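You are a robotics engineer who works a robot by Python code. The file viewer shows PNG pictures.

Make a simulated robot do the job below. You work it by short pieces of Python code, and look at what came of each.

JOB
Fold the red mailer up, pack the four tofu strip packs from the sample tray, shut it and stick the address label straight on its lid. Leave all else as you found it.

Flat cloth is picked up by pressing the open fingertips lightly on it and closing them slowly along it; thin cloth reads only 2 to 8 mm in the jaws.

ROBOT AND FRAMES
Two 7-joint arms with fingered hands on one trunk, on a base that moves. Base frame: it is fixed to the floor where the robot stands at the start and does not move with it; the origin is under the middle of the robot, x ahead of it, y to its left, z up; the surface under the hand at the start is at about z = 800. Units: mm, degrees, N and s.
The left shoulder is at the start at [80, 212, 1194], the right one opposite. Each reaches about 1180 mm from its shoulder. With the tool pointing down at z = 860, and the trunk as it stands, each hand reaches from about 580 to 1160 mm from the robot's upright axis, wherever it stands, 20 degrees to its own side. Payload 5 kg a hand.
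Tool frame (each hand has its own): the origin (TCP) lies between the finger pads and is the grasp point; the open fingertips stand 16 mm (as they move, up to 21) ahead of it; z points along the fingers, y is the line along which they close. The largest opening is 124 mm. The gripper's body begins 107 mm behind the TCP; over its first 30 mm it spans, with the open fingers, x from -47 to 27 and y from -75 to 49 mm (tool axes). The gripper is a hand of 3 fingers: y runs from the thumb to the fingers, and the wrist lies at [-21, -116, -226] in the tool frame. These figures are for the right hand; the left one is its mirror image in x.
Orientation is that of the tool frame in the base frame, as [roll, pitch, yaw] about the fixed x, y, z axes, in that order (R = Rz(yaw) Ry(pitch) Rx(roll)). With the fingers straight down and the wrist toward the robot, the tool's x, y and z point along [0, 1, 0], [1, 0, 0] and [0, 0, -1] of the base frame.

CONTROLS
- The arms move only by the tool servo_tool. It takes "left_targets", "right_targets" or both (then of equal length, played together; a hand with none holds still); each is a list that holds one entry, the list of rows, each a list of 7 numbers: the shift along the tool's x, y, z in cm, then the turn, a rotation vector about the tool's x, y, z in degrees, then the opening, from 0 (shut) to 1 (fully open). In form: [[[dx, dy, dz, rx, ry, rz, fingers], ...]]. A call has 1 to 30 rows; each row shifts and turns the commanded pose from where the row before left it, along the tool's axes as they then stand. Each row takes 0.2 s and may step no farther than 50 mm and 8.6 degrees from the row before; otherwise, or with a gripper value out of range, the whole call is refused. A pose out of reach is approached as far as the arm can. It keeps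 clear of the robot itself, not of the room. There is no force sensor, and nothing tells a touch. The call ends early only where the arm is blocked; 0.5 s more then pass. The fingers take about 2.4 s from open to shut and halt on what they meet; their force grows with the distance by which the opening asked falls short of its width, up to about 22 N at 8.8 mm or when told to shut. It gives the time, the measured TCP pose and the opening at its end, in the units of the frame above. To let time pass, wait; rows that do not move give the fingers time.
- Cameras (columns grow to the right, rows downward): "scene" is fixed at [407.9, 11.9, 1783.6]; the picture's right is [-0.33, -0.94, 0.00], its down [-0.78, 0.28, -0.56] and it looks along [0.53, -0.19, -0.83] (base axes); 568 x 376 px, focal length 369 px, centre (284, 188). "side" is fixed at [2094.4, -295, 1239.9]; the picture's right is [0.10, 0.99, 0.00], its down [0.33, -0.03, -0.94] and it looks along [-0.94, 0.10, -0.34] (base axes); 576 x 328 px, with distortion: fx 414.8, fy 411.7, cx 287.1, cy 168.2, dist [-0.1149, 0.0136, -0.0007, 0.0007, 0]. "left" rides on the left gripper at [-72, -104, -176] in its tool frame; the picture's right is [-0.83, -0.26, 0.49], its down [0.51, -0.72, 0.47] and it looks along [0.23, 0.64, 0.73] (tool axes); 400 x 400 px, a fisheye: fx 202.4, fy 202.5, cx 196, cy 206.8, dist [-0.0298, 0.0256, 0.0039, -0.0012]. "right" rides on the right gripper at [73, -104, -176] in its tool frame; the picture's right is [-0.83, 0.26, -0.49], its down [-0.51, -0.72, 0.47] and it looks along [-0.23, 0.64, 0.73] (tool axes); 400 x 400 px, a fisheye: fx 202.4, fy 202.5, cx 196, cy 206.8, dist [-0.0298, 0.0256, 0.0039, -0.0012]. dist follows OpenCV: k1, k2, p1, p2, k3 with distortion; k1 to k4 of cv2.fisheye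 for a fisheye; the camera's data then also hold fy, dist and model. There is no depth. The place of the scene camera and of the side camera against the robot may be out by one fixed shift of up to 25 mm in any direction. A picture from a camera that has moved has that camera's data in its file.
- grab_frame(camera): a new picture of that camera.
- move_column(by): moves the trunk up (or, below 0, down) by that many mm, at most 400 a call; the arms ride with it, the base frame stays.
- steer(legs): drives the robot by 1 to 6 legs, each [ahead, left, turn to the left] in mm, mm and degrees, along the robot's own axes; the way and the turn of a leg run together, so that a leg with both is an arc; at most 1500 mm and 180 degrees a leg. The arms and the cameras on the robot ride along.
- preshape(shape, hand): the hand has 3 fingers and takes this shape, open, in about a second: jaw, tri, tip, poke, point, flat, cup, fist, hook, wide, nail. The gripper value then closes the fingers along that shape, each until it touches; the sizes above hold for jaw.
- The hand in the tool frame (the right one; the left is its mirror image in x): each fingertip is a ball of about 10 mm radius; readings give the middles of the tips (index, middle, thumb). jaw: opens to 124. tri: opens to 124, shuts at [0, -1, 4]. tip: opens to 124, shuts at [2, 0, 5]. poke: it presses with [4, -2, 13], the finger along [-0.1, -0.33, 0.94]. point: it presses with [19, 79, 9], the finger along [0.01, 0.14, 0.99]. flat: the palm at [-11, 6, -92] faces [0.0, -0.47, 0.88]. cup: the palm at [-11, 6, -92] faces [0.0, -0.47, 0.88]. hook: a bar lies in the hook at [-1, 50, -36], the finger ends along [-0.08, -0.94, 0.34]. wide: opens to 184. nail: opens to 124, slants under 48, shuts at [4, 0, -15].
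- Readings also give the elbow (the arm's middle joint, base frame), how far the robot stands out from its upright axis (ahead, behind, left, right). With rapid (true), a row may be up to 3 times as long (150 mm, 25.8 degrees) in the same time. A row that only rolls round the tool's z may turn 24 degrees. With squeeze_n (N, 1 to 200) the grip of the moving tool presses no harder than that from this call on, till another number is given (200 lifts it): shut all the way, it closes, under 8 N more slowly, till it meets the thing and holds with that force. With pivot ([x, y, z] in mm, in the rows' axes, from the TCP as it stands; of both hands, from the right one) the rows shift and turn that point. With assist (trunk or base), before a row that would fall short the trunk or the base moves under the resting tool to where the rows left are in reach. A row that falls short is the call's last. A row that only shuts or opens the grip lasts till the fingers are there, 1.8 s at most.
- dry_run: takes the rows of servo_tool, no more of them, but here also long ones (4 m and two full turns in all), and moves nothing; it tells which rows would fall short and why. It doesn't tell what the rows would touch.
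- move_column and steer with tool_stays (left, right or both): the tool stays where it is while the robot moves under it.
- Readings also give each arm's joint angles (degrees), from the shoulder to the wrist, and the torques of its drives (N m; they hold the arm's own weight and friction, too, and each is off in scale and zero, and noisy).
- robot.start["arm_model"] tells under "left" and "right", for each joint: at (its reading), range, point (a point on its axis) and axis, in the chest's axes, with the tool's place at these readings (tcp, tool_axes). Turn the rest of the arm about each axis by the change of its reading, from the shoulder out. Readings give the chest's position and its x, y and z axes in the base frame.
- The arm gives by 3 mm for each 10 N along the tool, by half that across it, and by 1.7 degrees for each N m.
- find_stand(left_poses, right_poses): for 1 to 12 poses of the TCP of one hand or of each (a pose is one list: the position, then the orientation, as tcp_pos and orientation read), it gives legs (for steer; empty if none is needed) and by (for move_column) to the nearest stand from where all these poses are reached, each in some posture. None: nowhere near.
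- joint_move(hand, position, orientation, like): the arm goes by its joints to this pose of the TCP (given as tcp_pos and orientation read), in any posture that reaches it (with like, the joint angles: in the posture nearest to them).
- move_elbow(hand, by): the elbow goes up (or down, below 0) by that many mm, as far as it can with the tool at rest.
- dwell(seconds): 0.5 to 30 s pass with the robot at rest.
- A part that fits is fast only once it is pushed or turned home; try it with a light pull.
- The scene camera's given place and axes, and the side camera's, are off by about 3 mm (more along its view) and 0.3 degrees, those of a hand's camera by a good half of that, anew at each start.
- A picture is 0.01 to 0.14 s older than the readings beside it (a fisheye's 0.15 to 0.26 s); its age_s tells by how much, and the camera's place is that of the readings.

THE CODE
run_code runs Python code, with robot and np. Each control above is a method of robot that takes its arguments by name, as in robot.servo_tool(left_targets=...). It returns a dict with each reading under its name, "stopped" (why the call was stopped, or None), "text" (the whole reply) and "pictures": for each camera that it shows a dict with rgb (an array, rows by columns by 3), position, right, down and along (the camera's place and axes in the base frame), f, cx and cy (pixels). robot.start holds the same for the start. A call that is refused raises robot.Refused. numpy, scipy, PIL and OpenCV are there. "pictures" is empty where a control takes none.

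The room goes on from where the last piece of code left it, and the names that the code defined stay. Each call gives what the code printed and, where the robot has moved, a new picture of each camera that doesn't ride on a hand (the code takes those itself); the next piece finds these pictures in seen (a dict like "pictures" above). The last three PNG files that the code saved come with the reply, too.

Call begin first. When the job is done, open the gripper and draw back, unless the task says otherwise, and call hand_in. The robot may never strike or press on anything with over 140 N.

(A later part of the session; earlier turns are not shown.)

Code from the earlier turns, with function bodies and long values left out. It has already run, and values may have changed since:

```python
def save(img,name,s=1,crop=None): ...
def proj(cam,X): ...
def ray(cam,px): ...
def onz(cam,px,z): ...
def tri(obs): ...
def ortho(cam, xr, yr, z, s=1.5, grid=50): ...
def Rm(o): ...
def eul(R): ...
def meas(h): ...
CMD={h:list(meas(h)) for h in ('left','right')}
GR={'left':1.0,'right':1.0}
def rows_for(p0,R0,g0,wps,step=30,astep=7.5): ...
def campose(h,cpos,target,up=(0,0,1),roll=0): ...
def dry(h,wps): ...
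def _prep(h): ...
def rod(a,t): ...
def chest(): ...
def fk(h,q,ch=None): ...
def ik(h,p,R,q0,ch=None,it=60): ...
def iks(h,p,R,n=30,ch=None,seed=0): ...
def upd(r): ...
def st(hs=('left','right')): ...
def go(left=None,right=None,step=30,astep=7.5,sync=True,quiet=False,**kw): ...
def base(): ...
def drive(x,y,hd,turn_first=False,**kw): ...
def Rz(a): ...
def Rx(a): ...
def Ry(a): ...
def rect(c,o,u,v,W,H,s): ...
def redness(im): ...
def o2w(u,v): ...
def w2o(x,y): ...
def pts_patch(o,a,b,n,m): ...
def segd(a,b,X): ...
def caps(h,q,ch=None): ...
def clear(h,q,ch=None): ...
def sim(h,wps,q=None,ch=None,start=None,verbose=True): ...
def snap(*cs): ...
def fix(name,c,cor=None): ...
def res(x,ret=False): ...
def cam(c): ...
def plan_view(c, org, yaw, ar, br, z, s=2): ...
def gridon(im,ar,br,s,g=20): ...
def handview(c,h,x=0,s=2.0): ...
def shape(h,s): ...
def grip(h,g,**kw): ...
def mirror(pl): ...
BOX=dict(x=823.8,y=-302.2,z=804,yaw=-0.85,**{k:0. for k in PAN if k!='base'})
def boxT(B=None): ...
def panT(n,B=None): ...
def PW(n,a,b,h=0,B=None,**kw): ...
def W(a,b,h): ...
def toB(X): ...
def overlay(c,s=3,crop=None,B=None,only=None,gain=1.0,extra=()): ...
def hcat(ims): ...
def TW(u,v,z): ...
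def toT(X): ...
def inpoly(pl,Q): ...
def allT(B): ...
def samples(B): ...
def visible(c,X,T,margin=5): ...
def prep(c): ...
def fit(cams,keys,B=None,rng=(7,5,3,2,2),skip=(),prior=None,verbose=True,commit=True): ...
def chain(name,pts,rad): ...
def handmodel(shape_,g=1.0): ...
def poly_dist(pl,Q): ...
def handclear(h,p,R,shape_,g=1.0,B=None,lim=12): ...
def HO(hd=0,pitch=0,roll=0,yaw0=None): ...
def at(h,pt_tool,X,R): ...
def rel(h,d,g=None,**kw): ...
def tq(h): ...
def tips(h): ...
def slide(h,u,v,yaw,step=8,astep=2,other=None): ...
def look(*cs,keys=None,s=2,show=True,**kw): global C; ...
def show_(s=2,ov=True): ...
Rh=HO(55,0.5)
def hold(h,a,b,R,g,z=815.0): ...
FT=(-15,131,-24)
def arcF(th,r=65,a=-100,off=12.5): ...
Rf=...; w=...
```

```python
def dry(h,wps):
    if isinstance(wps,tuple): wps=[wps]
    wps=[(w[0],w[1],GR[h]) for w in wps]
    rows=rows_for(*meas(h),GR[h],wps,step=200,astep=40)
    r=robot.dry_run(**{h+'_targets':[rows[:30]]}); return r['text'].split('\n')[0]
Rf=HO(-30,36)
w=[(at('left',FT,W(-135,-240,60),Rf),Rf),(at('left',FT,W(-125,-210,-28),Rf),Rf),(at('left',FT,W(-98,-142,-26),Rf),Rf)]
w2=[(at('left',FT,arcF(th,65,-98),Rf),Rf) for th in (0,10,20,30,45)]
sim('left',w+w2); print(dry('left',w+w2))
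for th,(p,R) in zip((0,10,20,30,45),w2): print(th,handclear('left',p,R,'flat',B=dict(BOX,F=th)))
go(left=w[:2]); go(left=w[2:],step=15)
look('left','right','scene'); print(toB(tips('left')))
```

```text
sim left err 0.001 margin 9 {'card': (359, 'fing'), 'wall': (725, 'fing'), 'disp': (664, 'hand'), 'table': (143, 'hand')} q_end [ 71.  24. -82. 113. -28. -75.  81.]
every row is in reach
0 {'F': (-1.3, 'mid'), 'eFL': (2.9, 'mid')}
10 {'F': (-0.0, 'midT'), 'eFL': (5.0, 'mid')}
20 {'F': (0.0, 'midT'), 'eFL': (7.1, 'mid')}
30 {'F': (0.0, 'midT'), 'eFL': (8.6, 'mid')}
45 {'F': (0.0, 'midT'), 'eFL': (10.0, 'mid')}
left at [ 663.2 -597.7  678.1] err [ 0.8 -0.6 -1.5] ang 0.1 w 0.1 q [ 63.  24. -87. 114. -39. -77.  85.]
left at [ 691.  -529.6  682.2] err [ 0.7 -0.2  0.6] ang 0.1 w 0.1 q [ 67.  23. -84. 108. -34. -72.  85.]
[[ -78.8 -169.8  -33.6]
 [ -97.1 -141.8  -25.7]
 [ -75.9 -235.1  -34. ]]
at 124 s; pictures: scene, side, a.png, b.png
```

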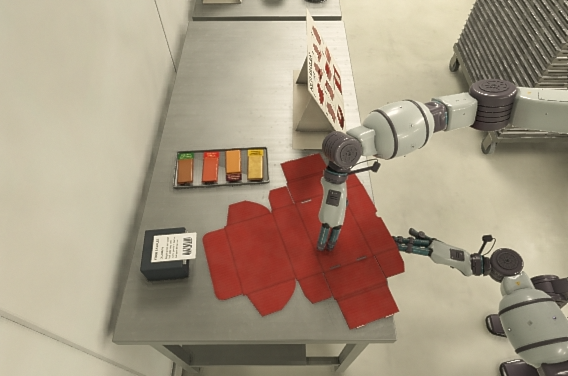

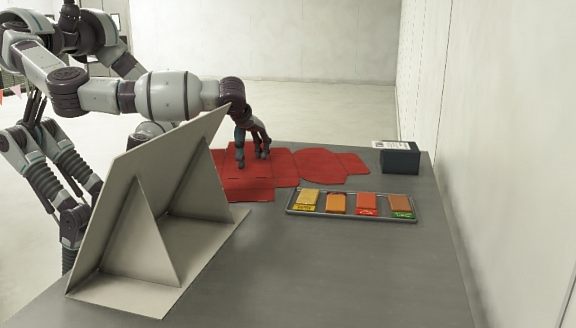

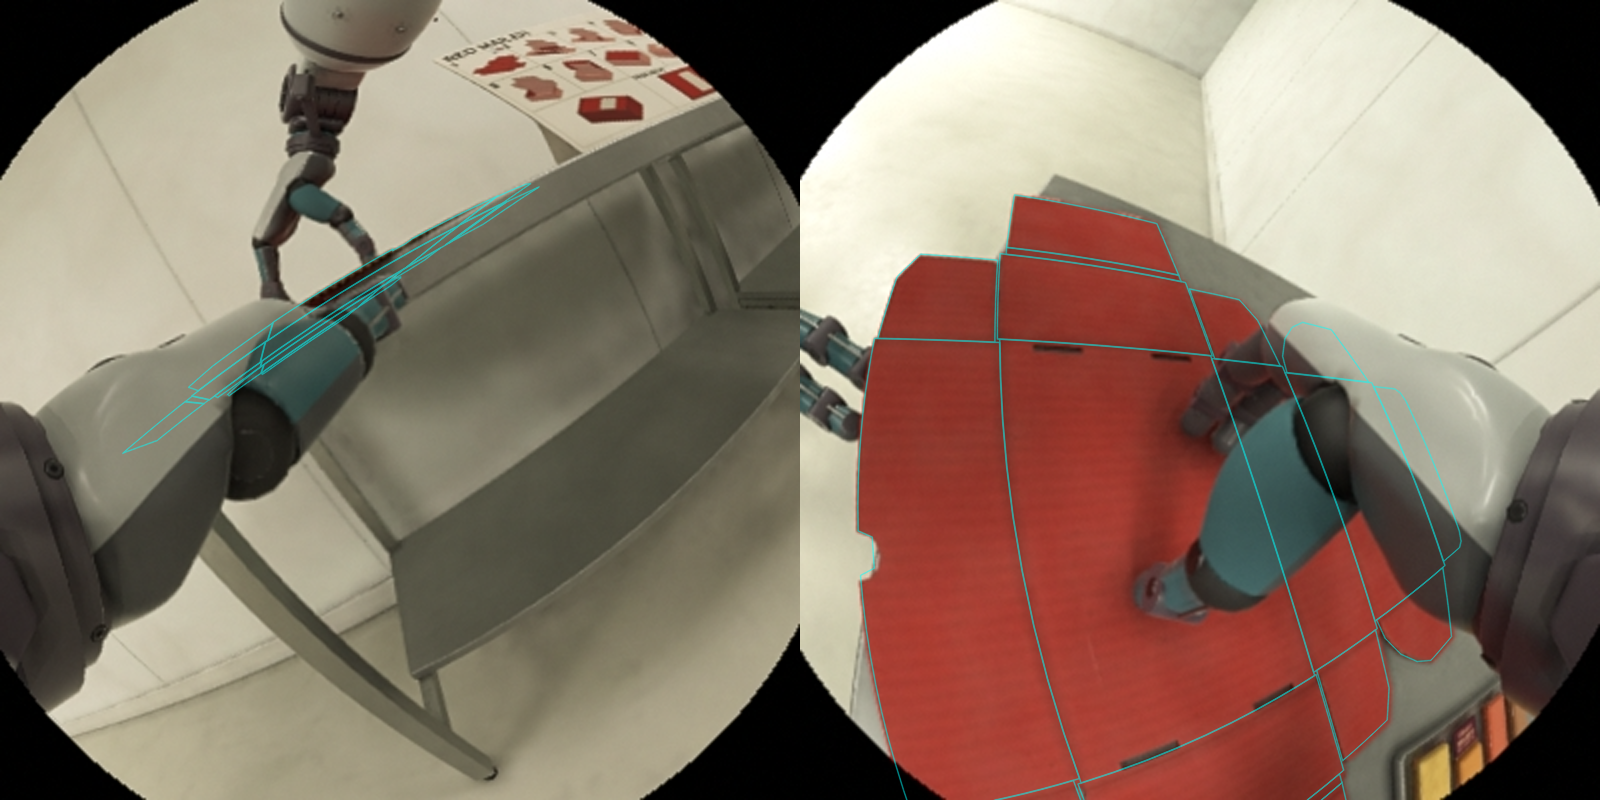

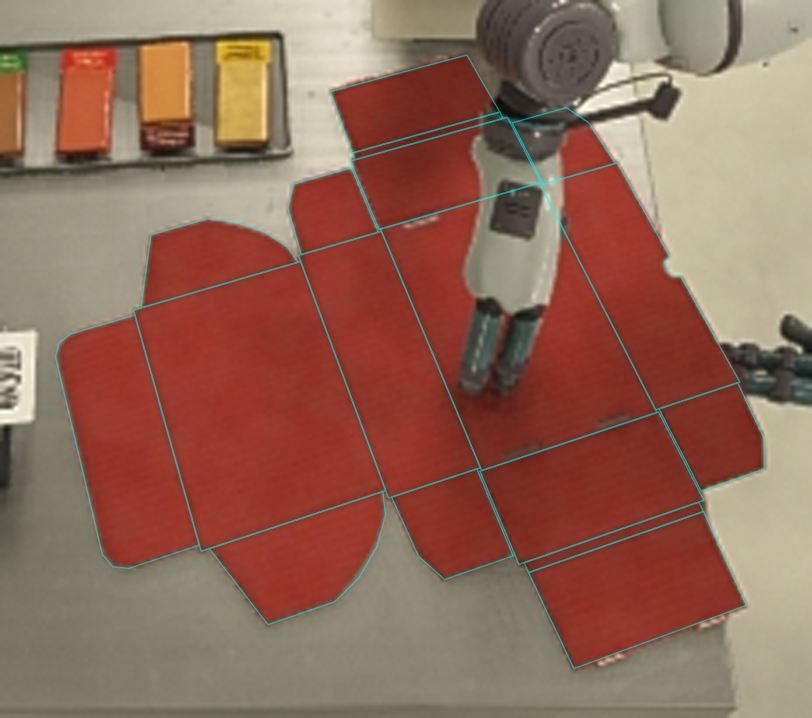

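```python
t0l,t0r=tq('left'),tq('right')
go(left=w2[:3],step=6); BOX['F']=20
look('right','scene',keys=['x','y','yaw','F'],show=False); print(tq('left')-t0l,tq('right')-t0r,toB(tips('left'))[1],tips('right')[:,2])
if abs(BOX['F']-20)<6:
    go(left=w2[3:],step=6); BOX['F']=45
    look('right','scene',keys=['x','y','yaw','F','eFL','eFR'],show=False); print(tq('left')-t0l,tq('right')-t0r,toB(tips('left'))[1],tips('right')[:,2])
show_()
```

```text
left at [ 690.5 -529.4  717.9] err [ 0.2  0.2 -0.1] ang 0.4 w 0.1 q [ 68.  24. -83. 112. -30. -74.  82.]
fit x=824.1(0.3) y=-302.1(0.2) yaw=-1.0(0.1) F=18.1(1.0) n 933 med 0.39 | T [314.2 137.7 804. ]
[ 4.3  0.2  3.1  1.1 -1.2  0.2  0. ] [-2.1  0.4 -1.4 -0.1 -0.2 -0.1  0. ] [ -97.  -141.5    8. ] [816.3 816.  817.8]
left at [ 689.4 -519.8  744.3] err [-1.  -0.9 -0.3] ang 0.4 w 0.1 q [ 70.  24. -82. 113. -28. -75.  80.]
fit x=825.5(0.3) y=-299.9(0.3) yaw=-0.9(0.1) F=40.3(0.5) eFL=5.4(0.8) eFR=-0.8(15.0) n 896 med 0.36 | T [314.7 140.2 804. ]
[ 6.1  0.5  4.   0.4 -1.8  0.1  0. ] [-3.9  1.4 -2.4  0.2 -0.4 -0.1 -0.1] [ -98.4 -133.6   35.2] [816.7 816.  818. ]
at 128 s; pictures: scene, side, a.png, b.png
```

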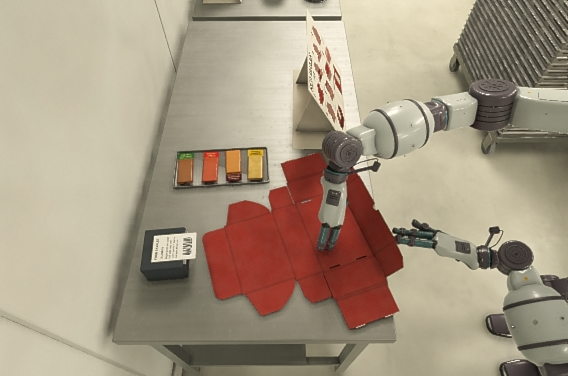

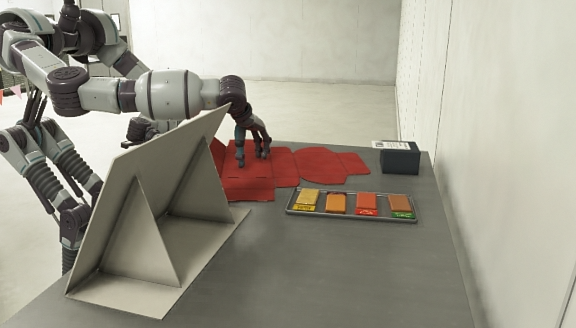

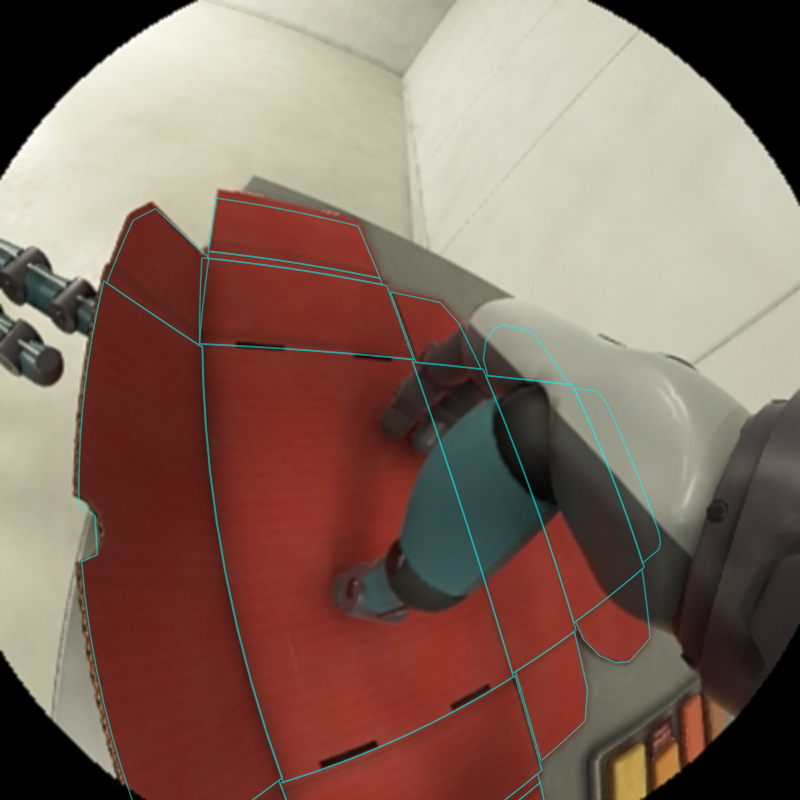

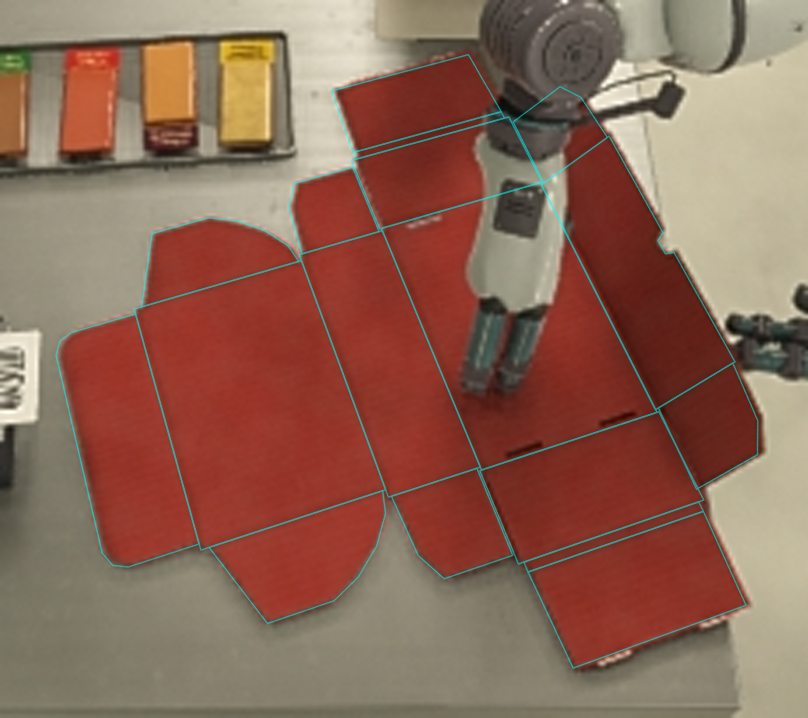

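```python
fit(list(C.values()),['x','y','z','yaw','rx','ry','F'],commit=False)
go(left=[w2[3],w2[2],w2[1],w2[0]],step=6)
print(tq('left')-t0l,tq('right')-t0r)
BOX.update(F=15,eFL=0,eFR=0)
look('right','scene',keys=['x','y','yaw','F'],rng=(14,10,7,4,2,2))
```

```text
fit x=824.5(0.3) y=-300.0(0.2) z=807.9(0.5) yaw=-1.1(0.1) rx=-0.6(0.2) ry=0.5(0.1) F=41.1(0.5) n 921 med 0.31 | T [313.8 139.9 807.9]
left at [ 690.8 -528.8  696. ] err [0.5 0.6 0.9] ang 1.0 w 0.1 q [ 67.  23. -84. 109. -34. -72.  84.]
[ 0.7  0.8  0.9 -0.4 -0.   0.1  0. ] [-0.3  0.7 -0.1  0.4  0.   0.   0.1]
fit x=824.4(0.3) y=-300.6(0.2) yaw=-1.2(0.1) F=18.2(1.1) n 933 med 0.29 | T [313.9 139.2 804. ]
at 131 s; pictures: scene, side, a.png, b.png
```

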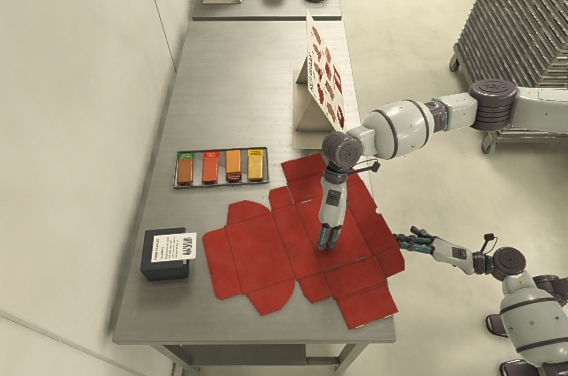

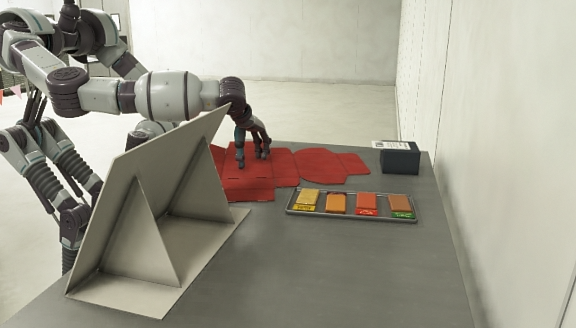

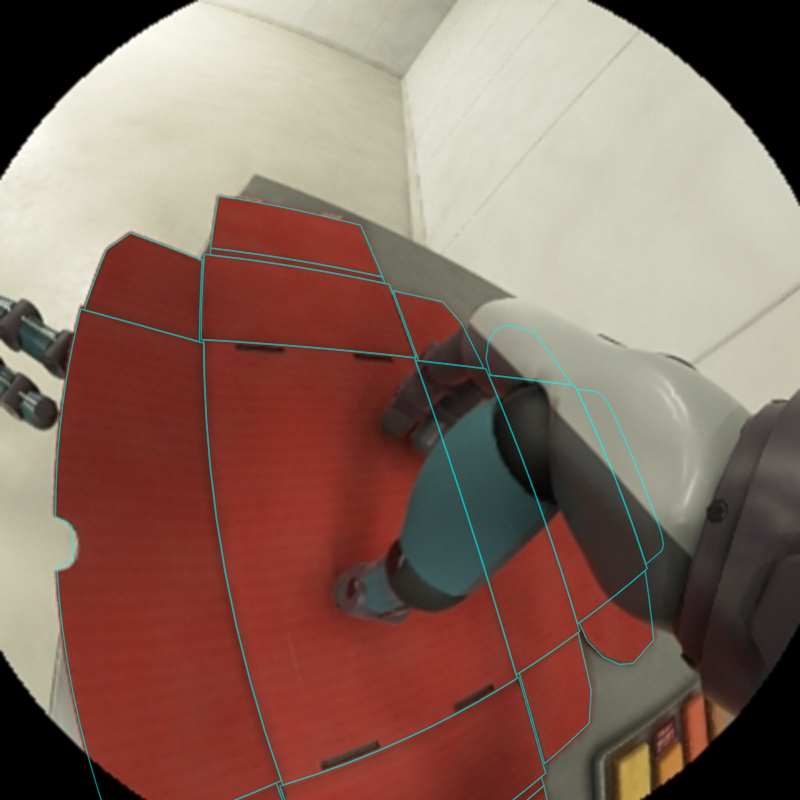

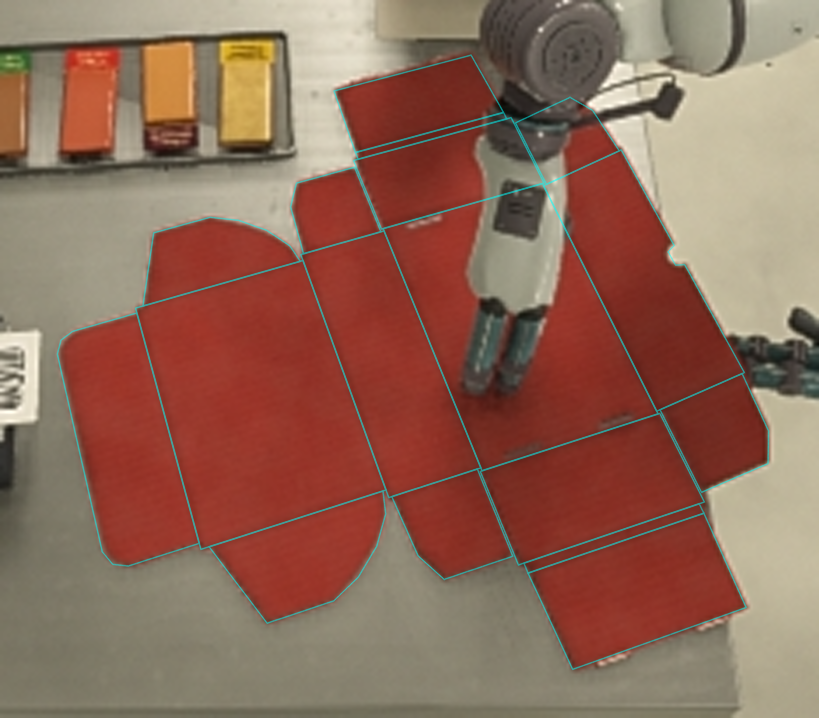

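```python
def RB(ahead,left,z):
    b=base(); a=np.radians(b[2]); return np.array([b[0]+ahead*np.cos(a)-left*np.sin(a),b[1]+ahead*np.sin(a)+left*np.cos(a),z])
def RH(hd=0,pitch=0): return HO(hd,pitch,0,base()[2]-90)
go(left=[(at('left',FT,W(-135,-230,-12),Rf),Rf),(at('left',FT,W(-160,-250,150),Rf),Rf),(RB(660,200,1000),RH())],right=[(meas('right')[0]+[0,0,100],None,0.7),(RB(700,-250,1000),RH(),0.7)])
drive(100,-650,25); st()
CMD={h:list(meas(h)) for h in ('left','right')}
shape('left','jaw'); shape('right','flat')
look('left','right','scene',keys=['x','y','yaw','F'])
```

```text
left at [ 376.5 -408.7 1001.5] err [-0.7 -0.6  1.5] ang 0.4 w 0.1 q [  82.   50.  -39.  128.   48. -100.   54.]
right at [ 817.3 -517.6  996. ] err [ 2.2  1.5 -4. ] ang 0.4 w 87.2 q [109.  63. -73. 122.  58. -78.  59.]
base [ 100.3 -648.9   24. ]
left [ 622.1 -191.4 1000.3] [-180.     0.1  114.4] w 0.1 flat q [  81.8   49.9  -39.2  128.4   48.  -100.1   54.1] el [ 195.7    8.6 1016.5]
right [ 845.8 -585.7  996.7] [180.   -0.3 114.3] w 87.2 jaw q [108.8  62.9 -73.  121.6  57.9 -78.2  58.8] el [  655.2 -1079.6  1157.5]
fit x=825.3(0.3) y=-300.5(0.2) yaw=-1.0(0.1) F=20.2(0.4) n 1451 med 0.30 | T [314.7 139.6 804. ]
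at 145 s; pictures: scene, side, a.png, b.png
```

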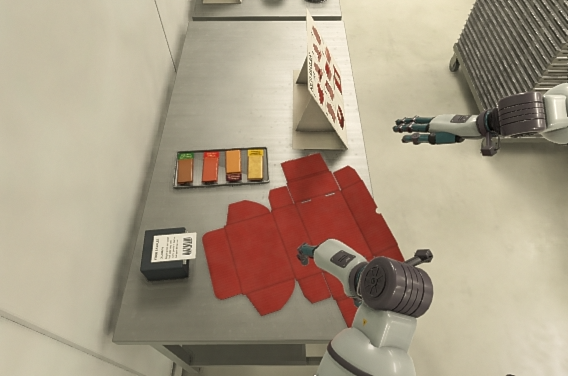

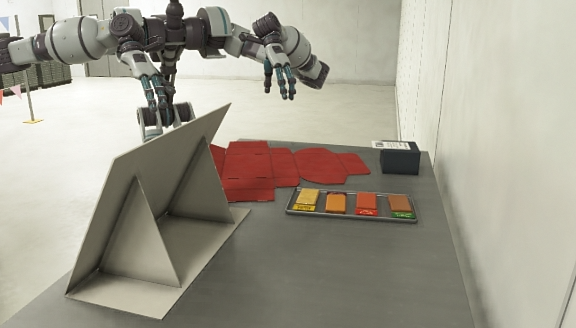

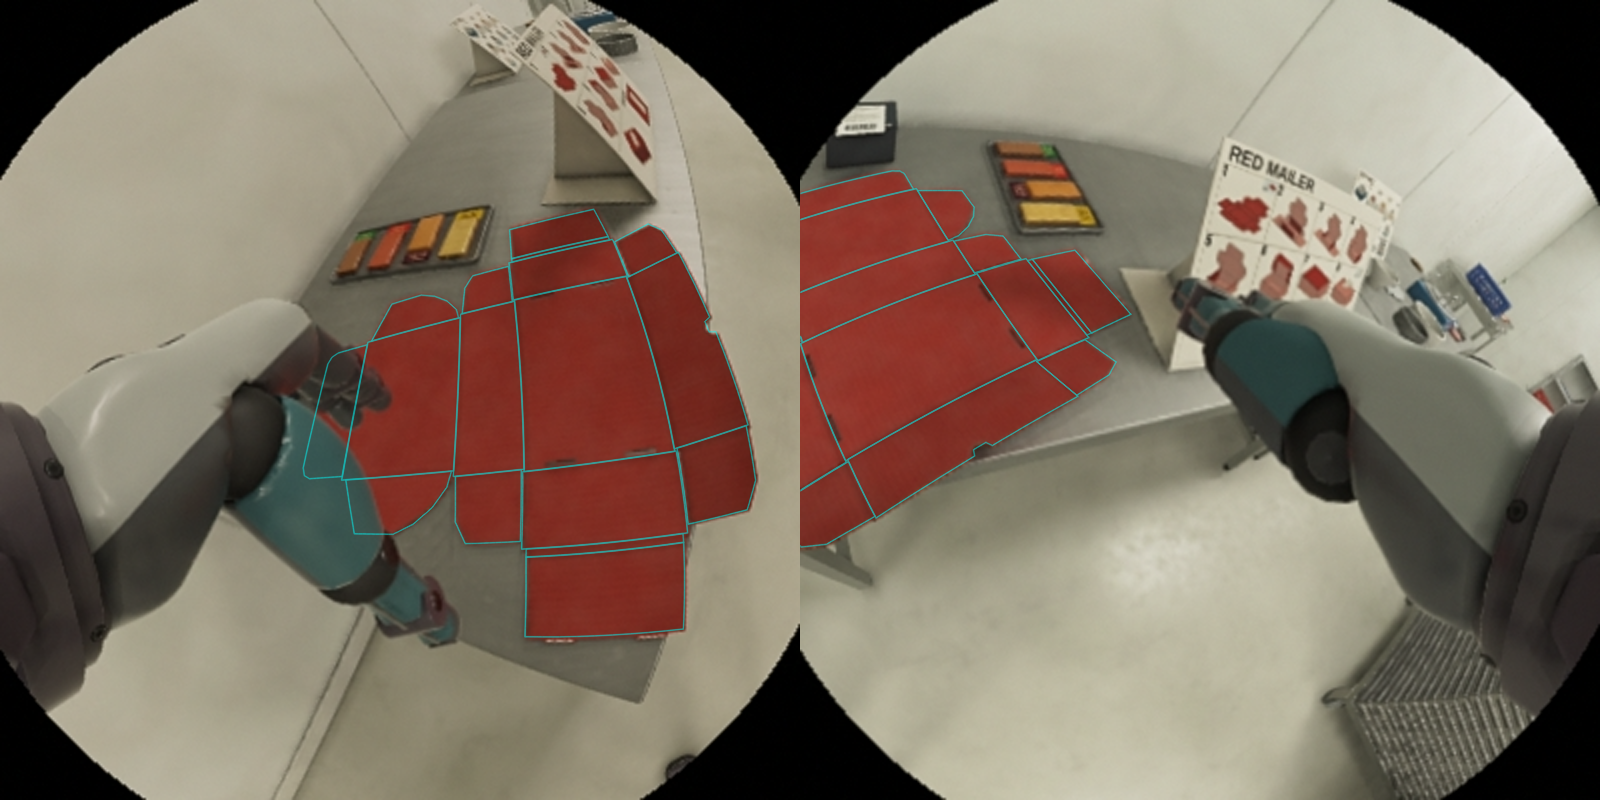

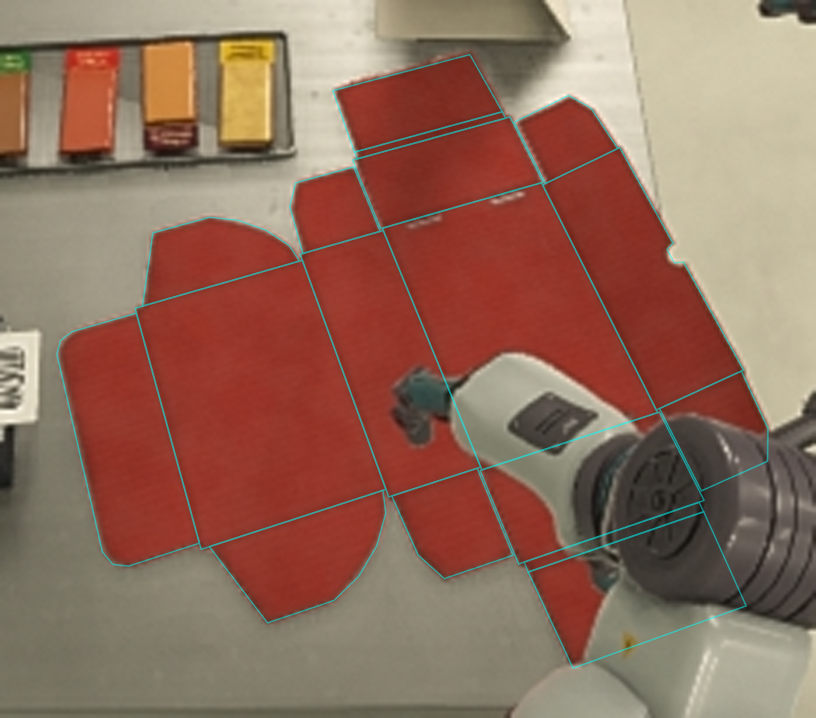

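```python
def tipped(phi,**kw):
    R,t=boxT(); o=np.array([0,77,-0.5]); Rr=Rx(-phi); t2=t+R@(o-Rr@o)
    return dict(BOX,x=t2[0],y=t2[1],z=t2[2],rx=-phi,B=phi,**kw)
Rl=HO(-90,0.5); Rf=HO(-25,34)
wl=[(W(-35,98,100),Rl,0.9),(W(-35,98,22),Rl,0.9)]
wr=[(at('right',FT,W(-90,-250,60),Rf),Rf),(at('right',FT,W(-80,-200,-2),Rf),Rf),(at('right',FT,W(-60,-143,2),Rf),Rf)]
phis=[0,8,16,24,32,40,48,54]
w2=[]
for ph in phis:
    B=tipped(ph,F=20+min(ph,20)*0.3); Rf2=HO(-25,34-ph*0.35); p=at('right',FT,PW('F',-60,-77-60,-12.5,B=B),Rf2); w2.append((p,Rf2))
    print(ph,handclear('right',p,Rf2,'flat',B=B),handclear('left',W(-35,98,13),Rl,'jaw',0.9,B=B,lim=15))
print([handclear('right',p,R,'flat',lim=30) for p,R in wr])
sim('left',wl); sim('right',wr+w2); print(dry('left',wl),dry('right',wr+w2))
```

```text
0 {'F': (0.0, 'midT'), 'eFL': (11.9, 'index'), 'TABLE': (5.1, 'midT')} {'base': (5.4, 'indexT'), 'B': (-1.4, 'midT'), 'eBL': (8.6, 'thumbT'), 'TABLE': (1.3, 'midT')}
8 {'F': (-0.0, 'midT')} {'base': (5.3, 'indexT'), 'B': (-1.4, 'midT'), 'eBL': (8.6, 'thumbT'), 'TABLE': (1.3, 'midT')}
16 {'F': (0.0, 'midT')} {'base': (5.3, 'indexT'), 'B': (-1.4, 'midT'), 'eBL': (8.6, 'thumbT'), 'TABLE': (1.3, 'midT')}
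24 {'F': (-0.0, 'midT')} {'base': (5.2, 'indexT'), 'B': (-1.4, 'midT'), 'eBL': (8.6, 'thumbT'), 'TABLE': (1.3, 'midT')}
32 {'F': (-0.4, 'indexT')} {'base': (5.2, 'indexT'), 'B': (-1.4, 'midT'), 'eBL': (8.6, 'thumbT'), 'TABLE': (1.3, 'midT')}
40 {'F': (-0.6, 'indexT')} {'base': (5.2, 'indexT'), 'B': (-1.4, 'midT'), 'eBL': (8.6, 'thumbT'), 'TABLE': (1.3, 'midT')}
48 {'F': (-0.7, 'indexT')} {'base': (5.2, 'indexT'), 'B': (-1.4, 'midT'), 'eBL': (8.6, 'thumbT'), 'TABLE': (1.3, 'midT')}
54 {'F': (-0.7, 'indexT')} {'base': (5.2, 'indexT'), 'B': (-1.4, 'midT'), 'eBL': (8.6, 'thumbT'), 'TABLE': (1.3, 'midT')}
[{}, {}, {'F': (8.5, 'midT'), 'eFL': (18.9, 'index'), 'TABLE': (5.8, 'midT')}]
sim left err 0.000 margin 21 {'card': (294, 'fing'), 'wall': (436, 'fore2'), 'disp': (296, 'hand'), 'table': (90, 'hand')} q_end [ 79.  37. -49.  99.  46. -70.  21.]
sim right err 0.001 margin 9 {'card': (267, 'fing'), 'wall': (691, 'fing'), 'disp': (610, 'hand'), 'table': (135, 'hand')} q_end [ 122.   56. -104.  132.   39.  -43.   59.]
every row is in reach every row is in reach
at 145 s; pictures: scene, side
```

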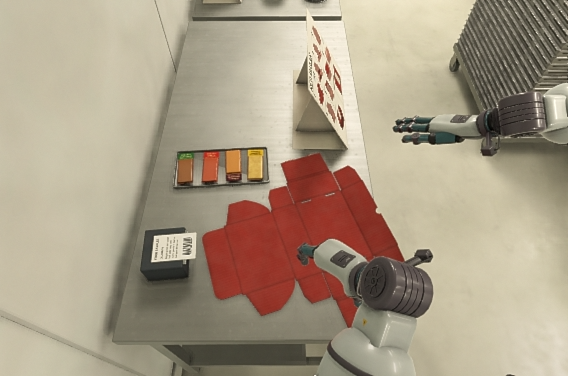

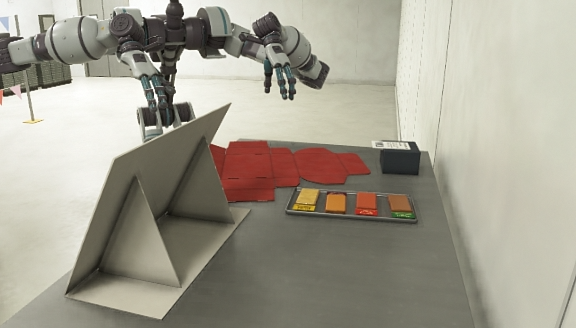

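```python
go(left=[(W(-25,98,100),Rl,0.9),(W(-25,98,24),Rl,0.9)],right=wr[:2])
hold('left',-25,98,Rl,0.9,z=813.5)
go(right=wr[2:],step=12)
t0l,t0r=tq('left'),tq('right')
go(right=w2[:4],step=8)
BOX0=dict(BOX); BOX.update(tipped(24,F=26))
look('left','scene',keys=['x','y','z','yaw','rx','B','F']); print(tq('left')-t0l,tq('right')-t0r,tips('left')[:,2])
```

```text
left at [ 801.8 -203.3  829. ] err [-0.2 -1.2  1. ] ang 0.3 w 111.8 q [ 79.  36. -49.  98.  46. -71.  20.]
right at [ 684.3 -577.3  708. ] err [-2.2  0.7 -0.8] ang 0.3 w 0.0 q [ 56.  71. -72. 123. -54. -17. 108.]
hold [-23.8  97.8  11.8] tips z [812.3 813.1 810.4] dtq [-7.  -1.3 -3.3 -3.1  0.3 -0.8 -0. ]
right at [ 709.1 -519.2  712.3] err [ 1.6  2.2 -0.5] ang 0.4 w 0.0 q [ 66.  65. -79. 120. -41. -20.  98.]
right at [ 701.6 -501.   825. ] err [-0.9  0.1 -1.1] ang 0.3 w 118.9 q [ 99.  67. -99. 131.   3. -29.  72.]
fit x=825.5(0.2) y=-293.7(0.3) z=835.7(0.3) yaw=-1.1(0.1) rx=-24.4(0.3) B=24.5(0.5) F=27.0(1.1) n 1009 med 0.28 | T [312.6 146.1 835.7]
[-0.7 -0.3 -0.3  0.7  0.3 -0.3  0.2] [  3.6 -10.2   2.4  -3.3  -0.4   1.1  -0. ] [813.6 813.6 812.1]
at 156 s; pictures: scene, side, a.png, b.png
```

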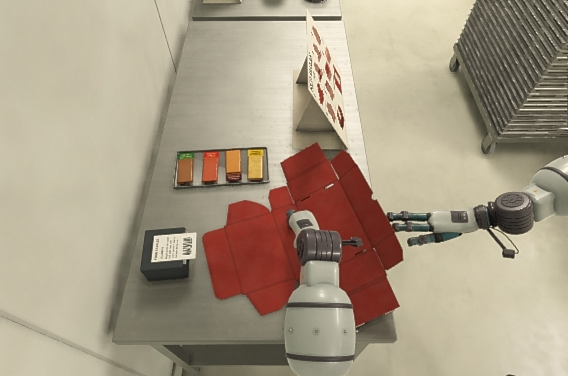

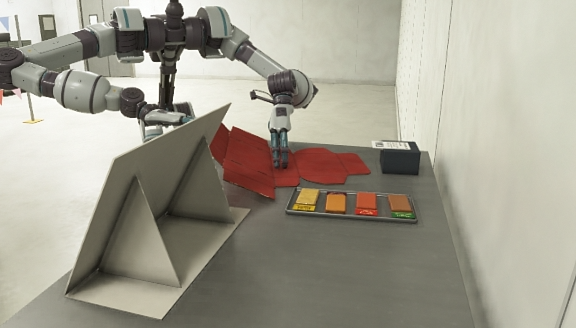

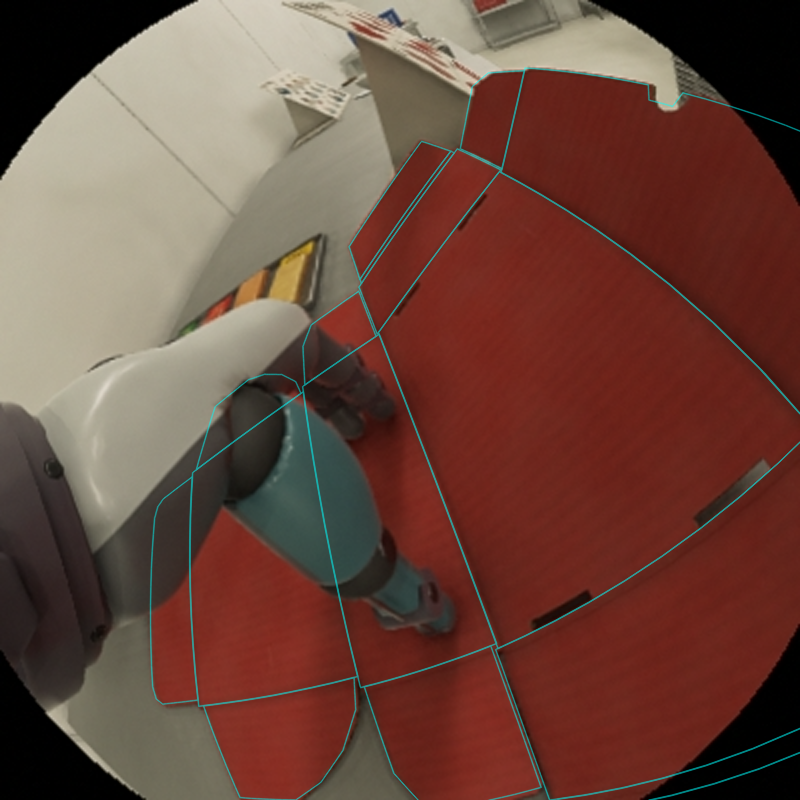

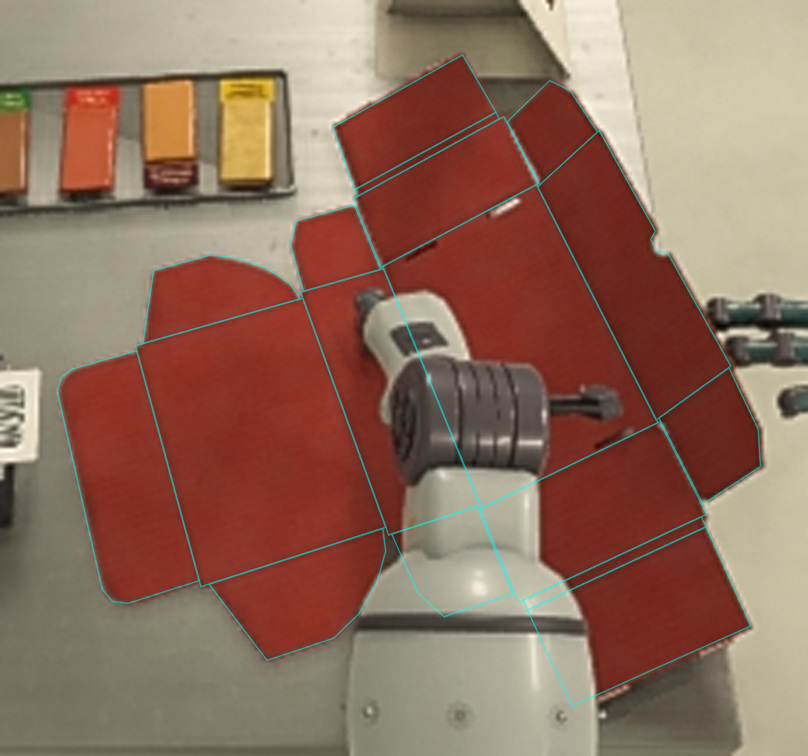

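```python
BOX.update(BOX0); BOX.update(rx=0,ry=0)
go(right=w2[4:],step=8)
print(tq('left')-t0l,tips('left')[:,2])
go(right=w2[2:-1][::-1],step=10)
BOX0=dict(BOX); BOX.update(tipped(28,F=20))
look('left','scene','right',keys=['x','y','z','yaw','rx','B','F'],rng=(12,9,6,4,2,2))
```

```text
right at [ 699.2 -436.8  928.2] err [ 0.8 -0.1  0.4] ang 0.2 w 0.1 q [ 122.   56. -104.  132.   39.  -43.   59.]
[-1.7 -0.8 -0.4  0.9  0.3 -0.4  0.1] [812.9 813.4 812.1]
right at [ 702.5 -511.3  792.5] err [-1.5 -0.9 -0.2] ang 0.5 w 119.1 q [ 90.  68. -95. 129. -10. -25.  79.]
fit x=826.4(0.2) y=-295.3(0.2) z=833.2(0.3) yaw=-1.3(0.1) rx=-23.6(0.3) B=23.7(0.4) F=19.5(0.7) n 1140 med 0.32 | T [314.  144.9 833.2]
at 165 s; pictures: scene, side, a.png, b.png
```

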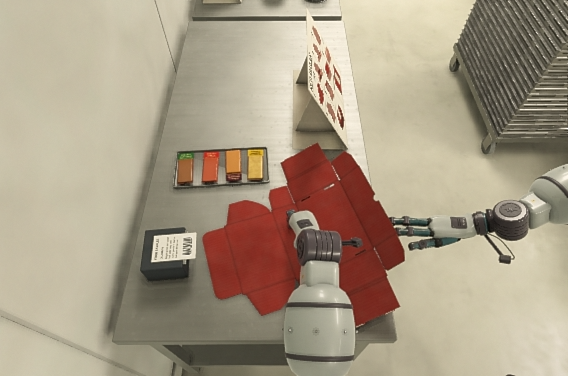

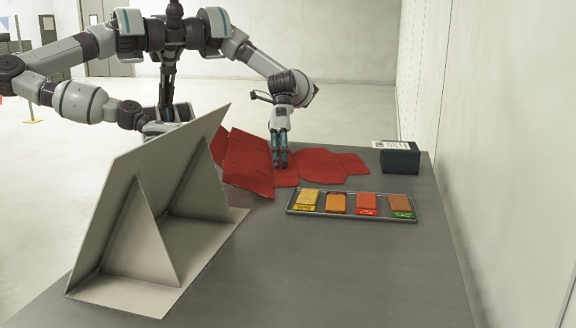

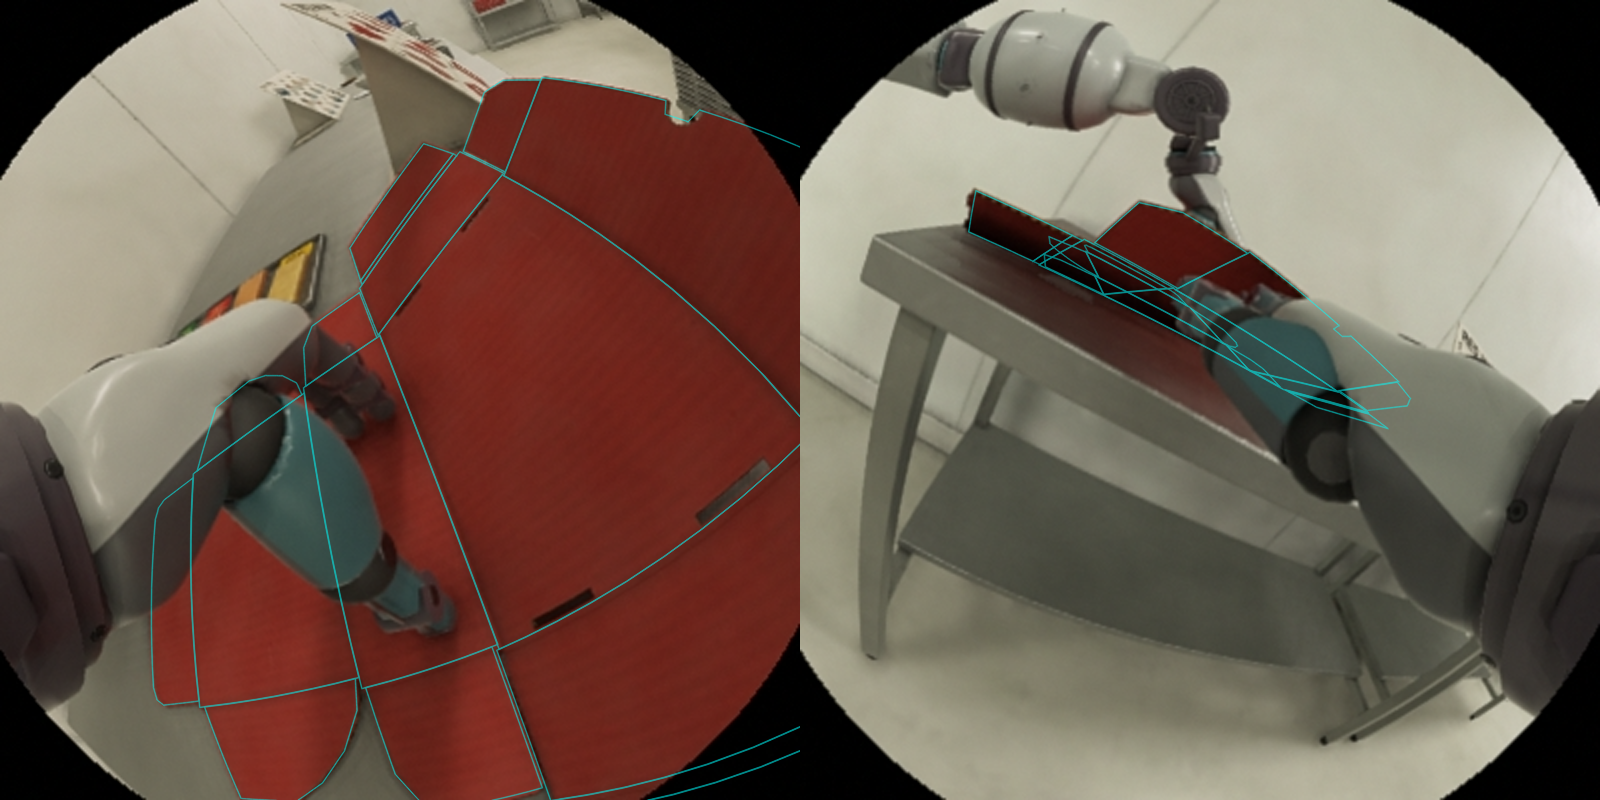

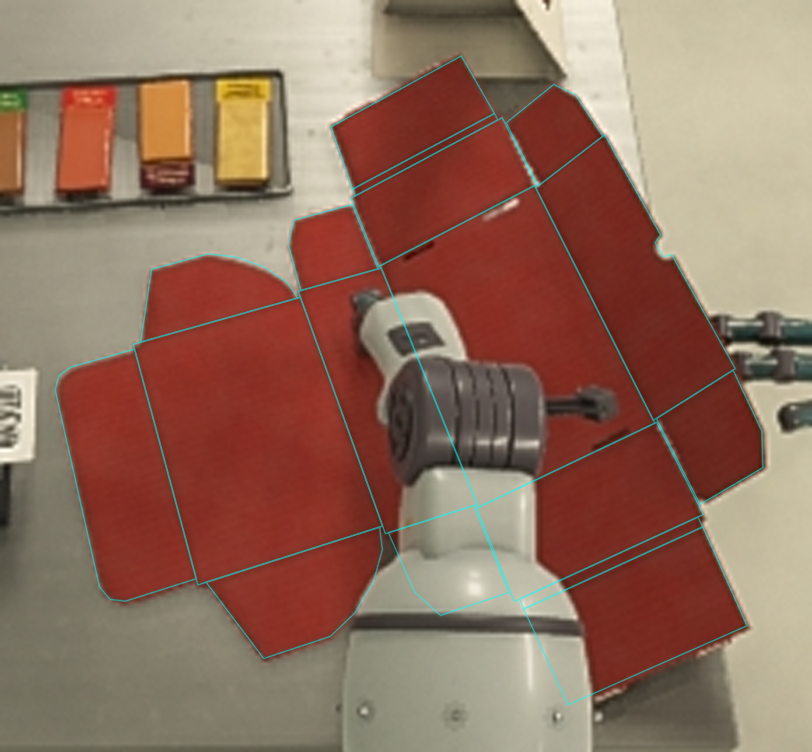

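```python
Bt=dict(BOX)
BOX.update(x=825.8,y=-300.8,z=804,yaw=-1.2,rx=0,ry=0,B=20,F=19.5)
Rp=HO(-15,-4)
wr=[(at('right',FT,W(-75,-200,60),Rf),Rf),(at('right',FT,W(-70,-190,170),Rp),Rp),(at('right',FT,W(-45,20,90),Rp),Rp),(at('right',FT,W(-45,35,40),Rp),Rp)]
sim('right',wr); print(dry('right',wr))
print([handclear('right',p,R,'flat',B=Bt,lim=25) for p,R in wr])
rel('left',[0,0,30])
go(left=[(W(-60,140,160),Rl,0.9),(W(-260,230,170),Rl,0.9)])
go(right=wr[:3])
look('left','scene','right',show=True)
shape('left','flat')
```

```text
sim right err 0.001 margin 9 {'card': (330, 'hand'), 'wall': (628, 'fing'), 'disp': (504, 'hand'), 'table': (94, 'hand')} q_end [ 127.   39. -115.  112.   68.  -40.   34.]
every row is in reach
[{}, {}, {}, {'base': (11.6, 'midT'), 'F': (17.1, 'thumb'), 'eFL': (17.3, 'thumb')}]
left at [569.5 -64.8 977. ] err [-1.2  0.6  3. ] ang 0.2 w 113.0 q [ 70.  70. -31. 120.  72. -71.  15.]
right at [ 731.2 -403.8  879.4] err [ 1.3 -1.   0.2] ang 0.4 w 119.1 q [115.  45. -95. 114.  70. -54.  26.]
at 175 s; pictures: scene, side, a.png, b.png
```

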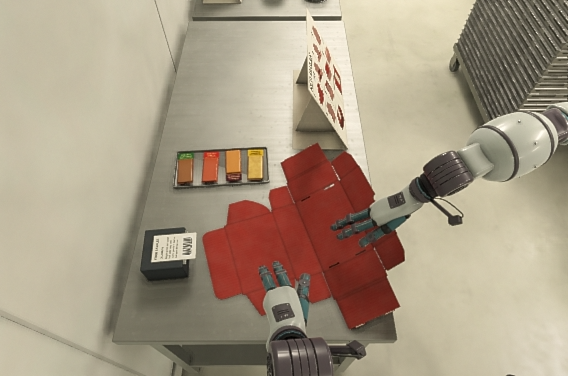

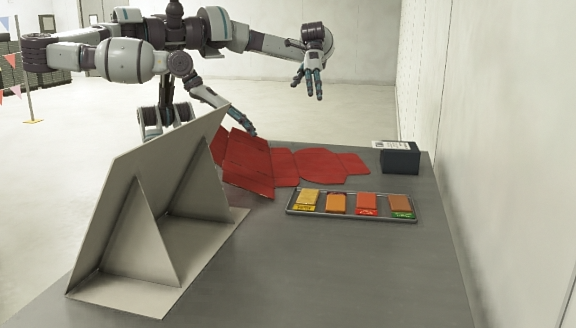

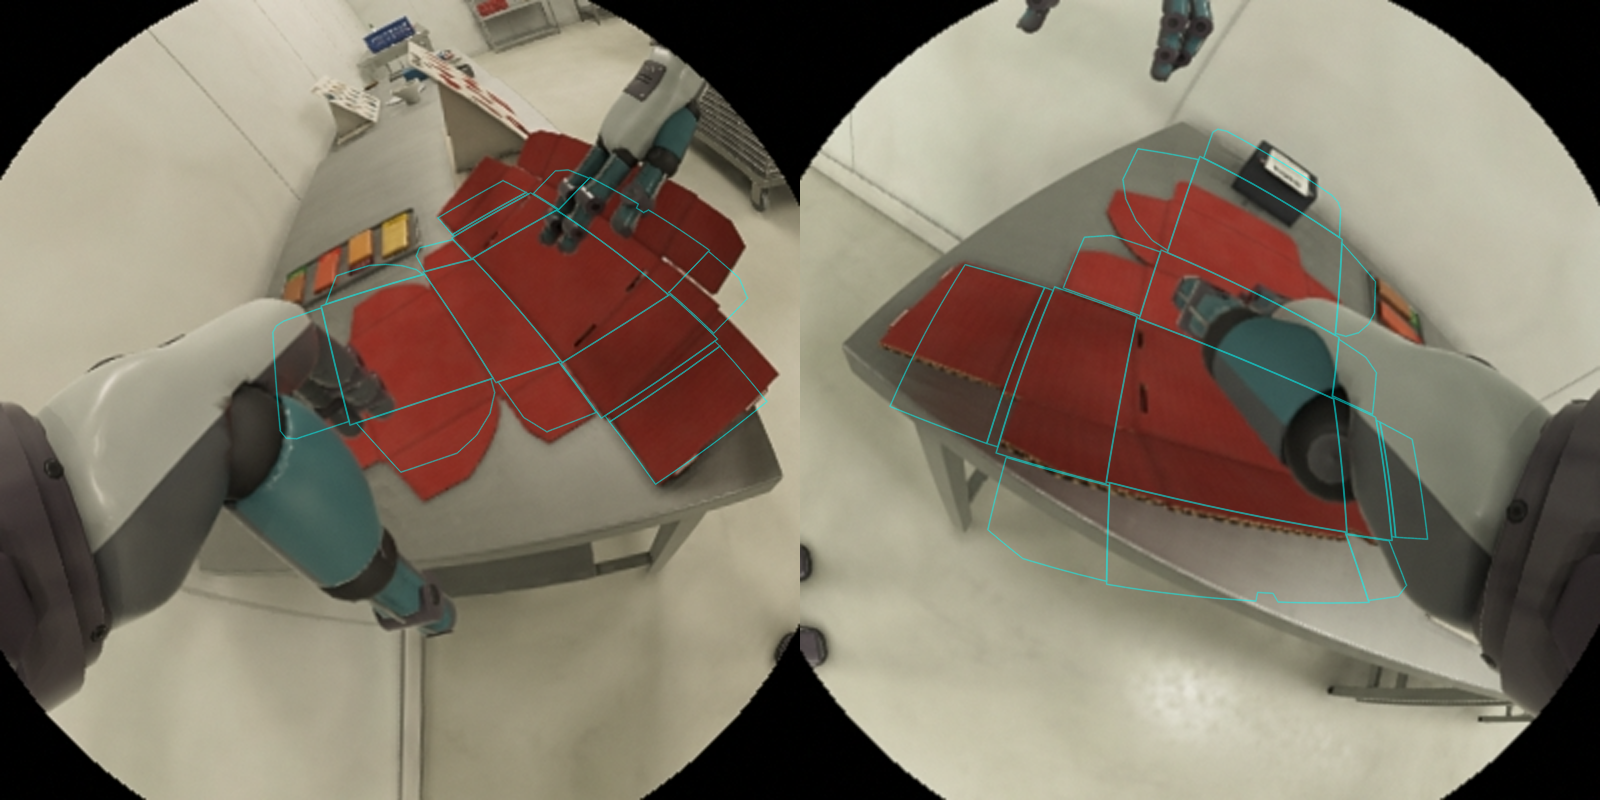

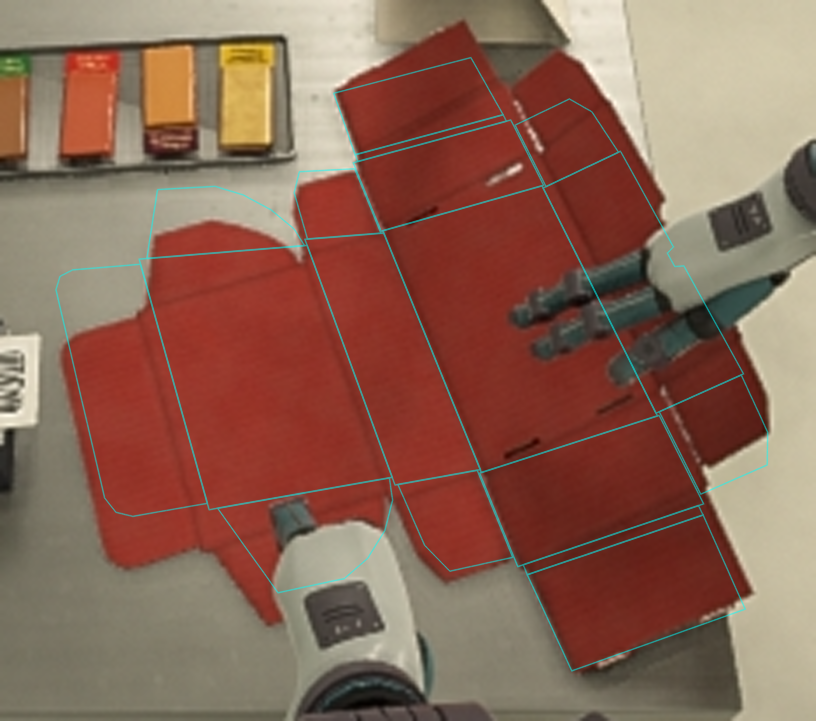

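```python
Rp=HO(-15,-4,-12)
def holdtip(h,pt,a,b,R,depth=4.0,g=None,pre=22):
    go(**{h:(at(h,pt,W(a,b,pre),R),R,g)},quiet=True,step=12); t0=tq(h)
    go(**{h:(at(h,pt,W(a,b,9.5-depth),R),R,g)},sync=False,step=4,quiet=True); print('hold tips',toB(tips(h)).tolist().__repr__()[:0],toB(tips(h)),'dtq',tq(h)-t0)
go(right=(at('right',FT,W(-45,32,55),Rp),Rp),step=15)
go(right=(at('right',FT,W(-45,30,30),Rp),Rp),step=6)
holdtip('right',FT,-45,30,Rp,3.5,pre=18)
look('left','scene','right',keys=['x','y','yaw','B','lid','F'],rng=(12,9,6,4,2,2))
```

```text
right at [ 733.8 -390.2  842.3] err [0.4 1.5 0.9] ang 0.2 w 119.1 q [113.  41. -98. 117.  51. -58.  34.]
right at [ 732.8 -393.7  815.5] err [-0.6  0.  -0.9] ang 0.2 w 119.1 q [112.  41. -99. 116.  49. -57.  34.]
hold tips  [[ -78.1   26.1    7.3]
 [ -45.5   28.9    7.3]
 [-129.6   -9.5   30.6]] dtq [-1.6  1.1 -0.6 -0.6  0.  -0.2 -0. ]
fit x=824.8(0.2) y=-301.9(0.2) yaw=-1.3(0.1) B=22.4(0.5) lid=-2.7(0.7) F=18.5(0.5) n 1574 med 0.29 | T [314.7 138.1 804. ]
at 180 s; pictures: scene, side, a.png, b.png
```

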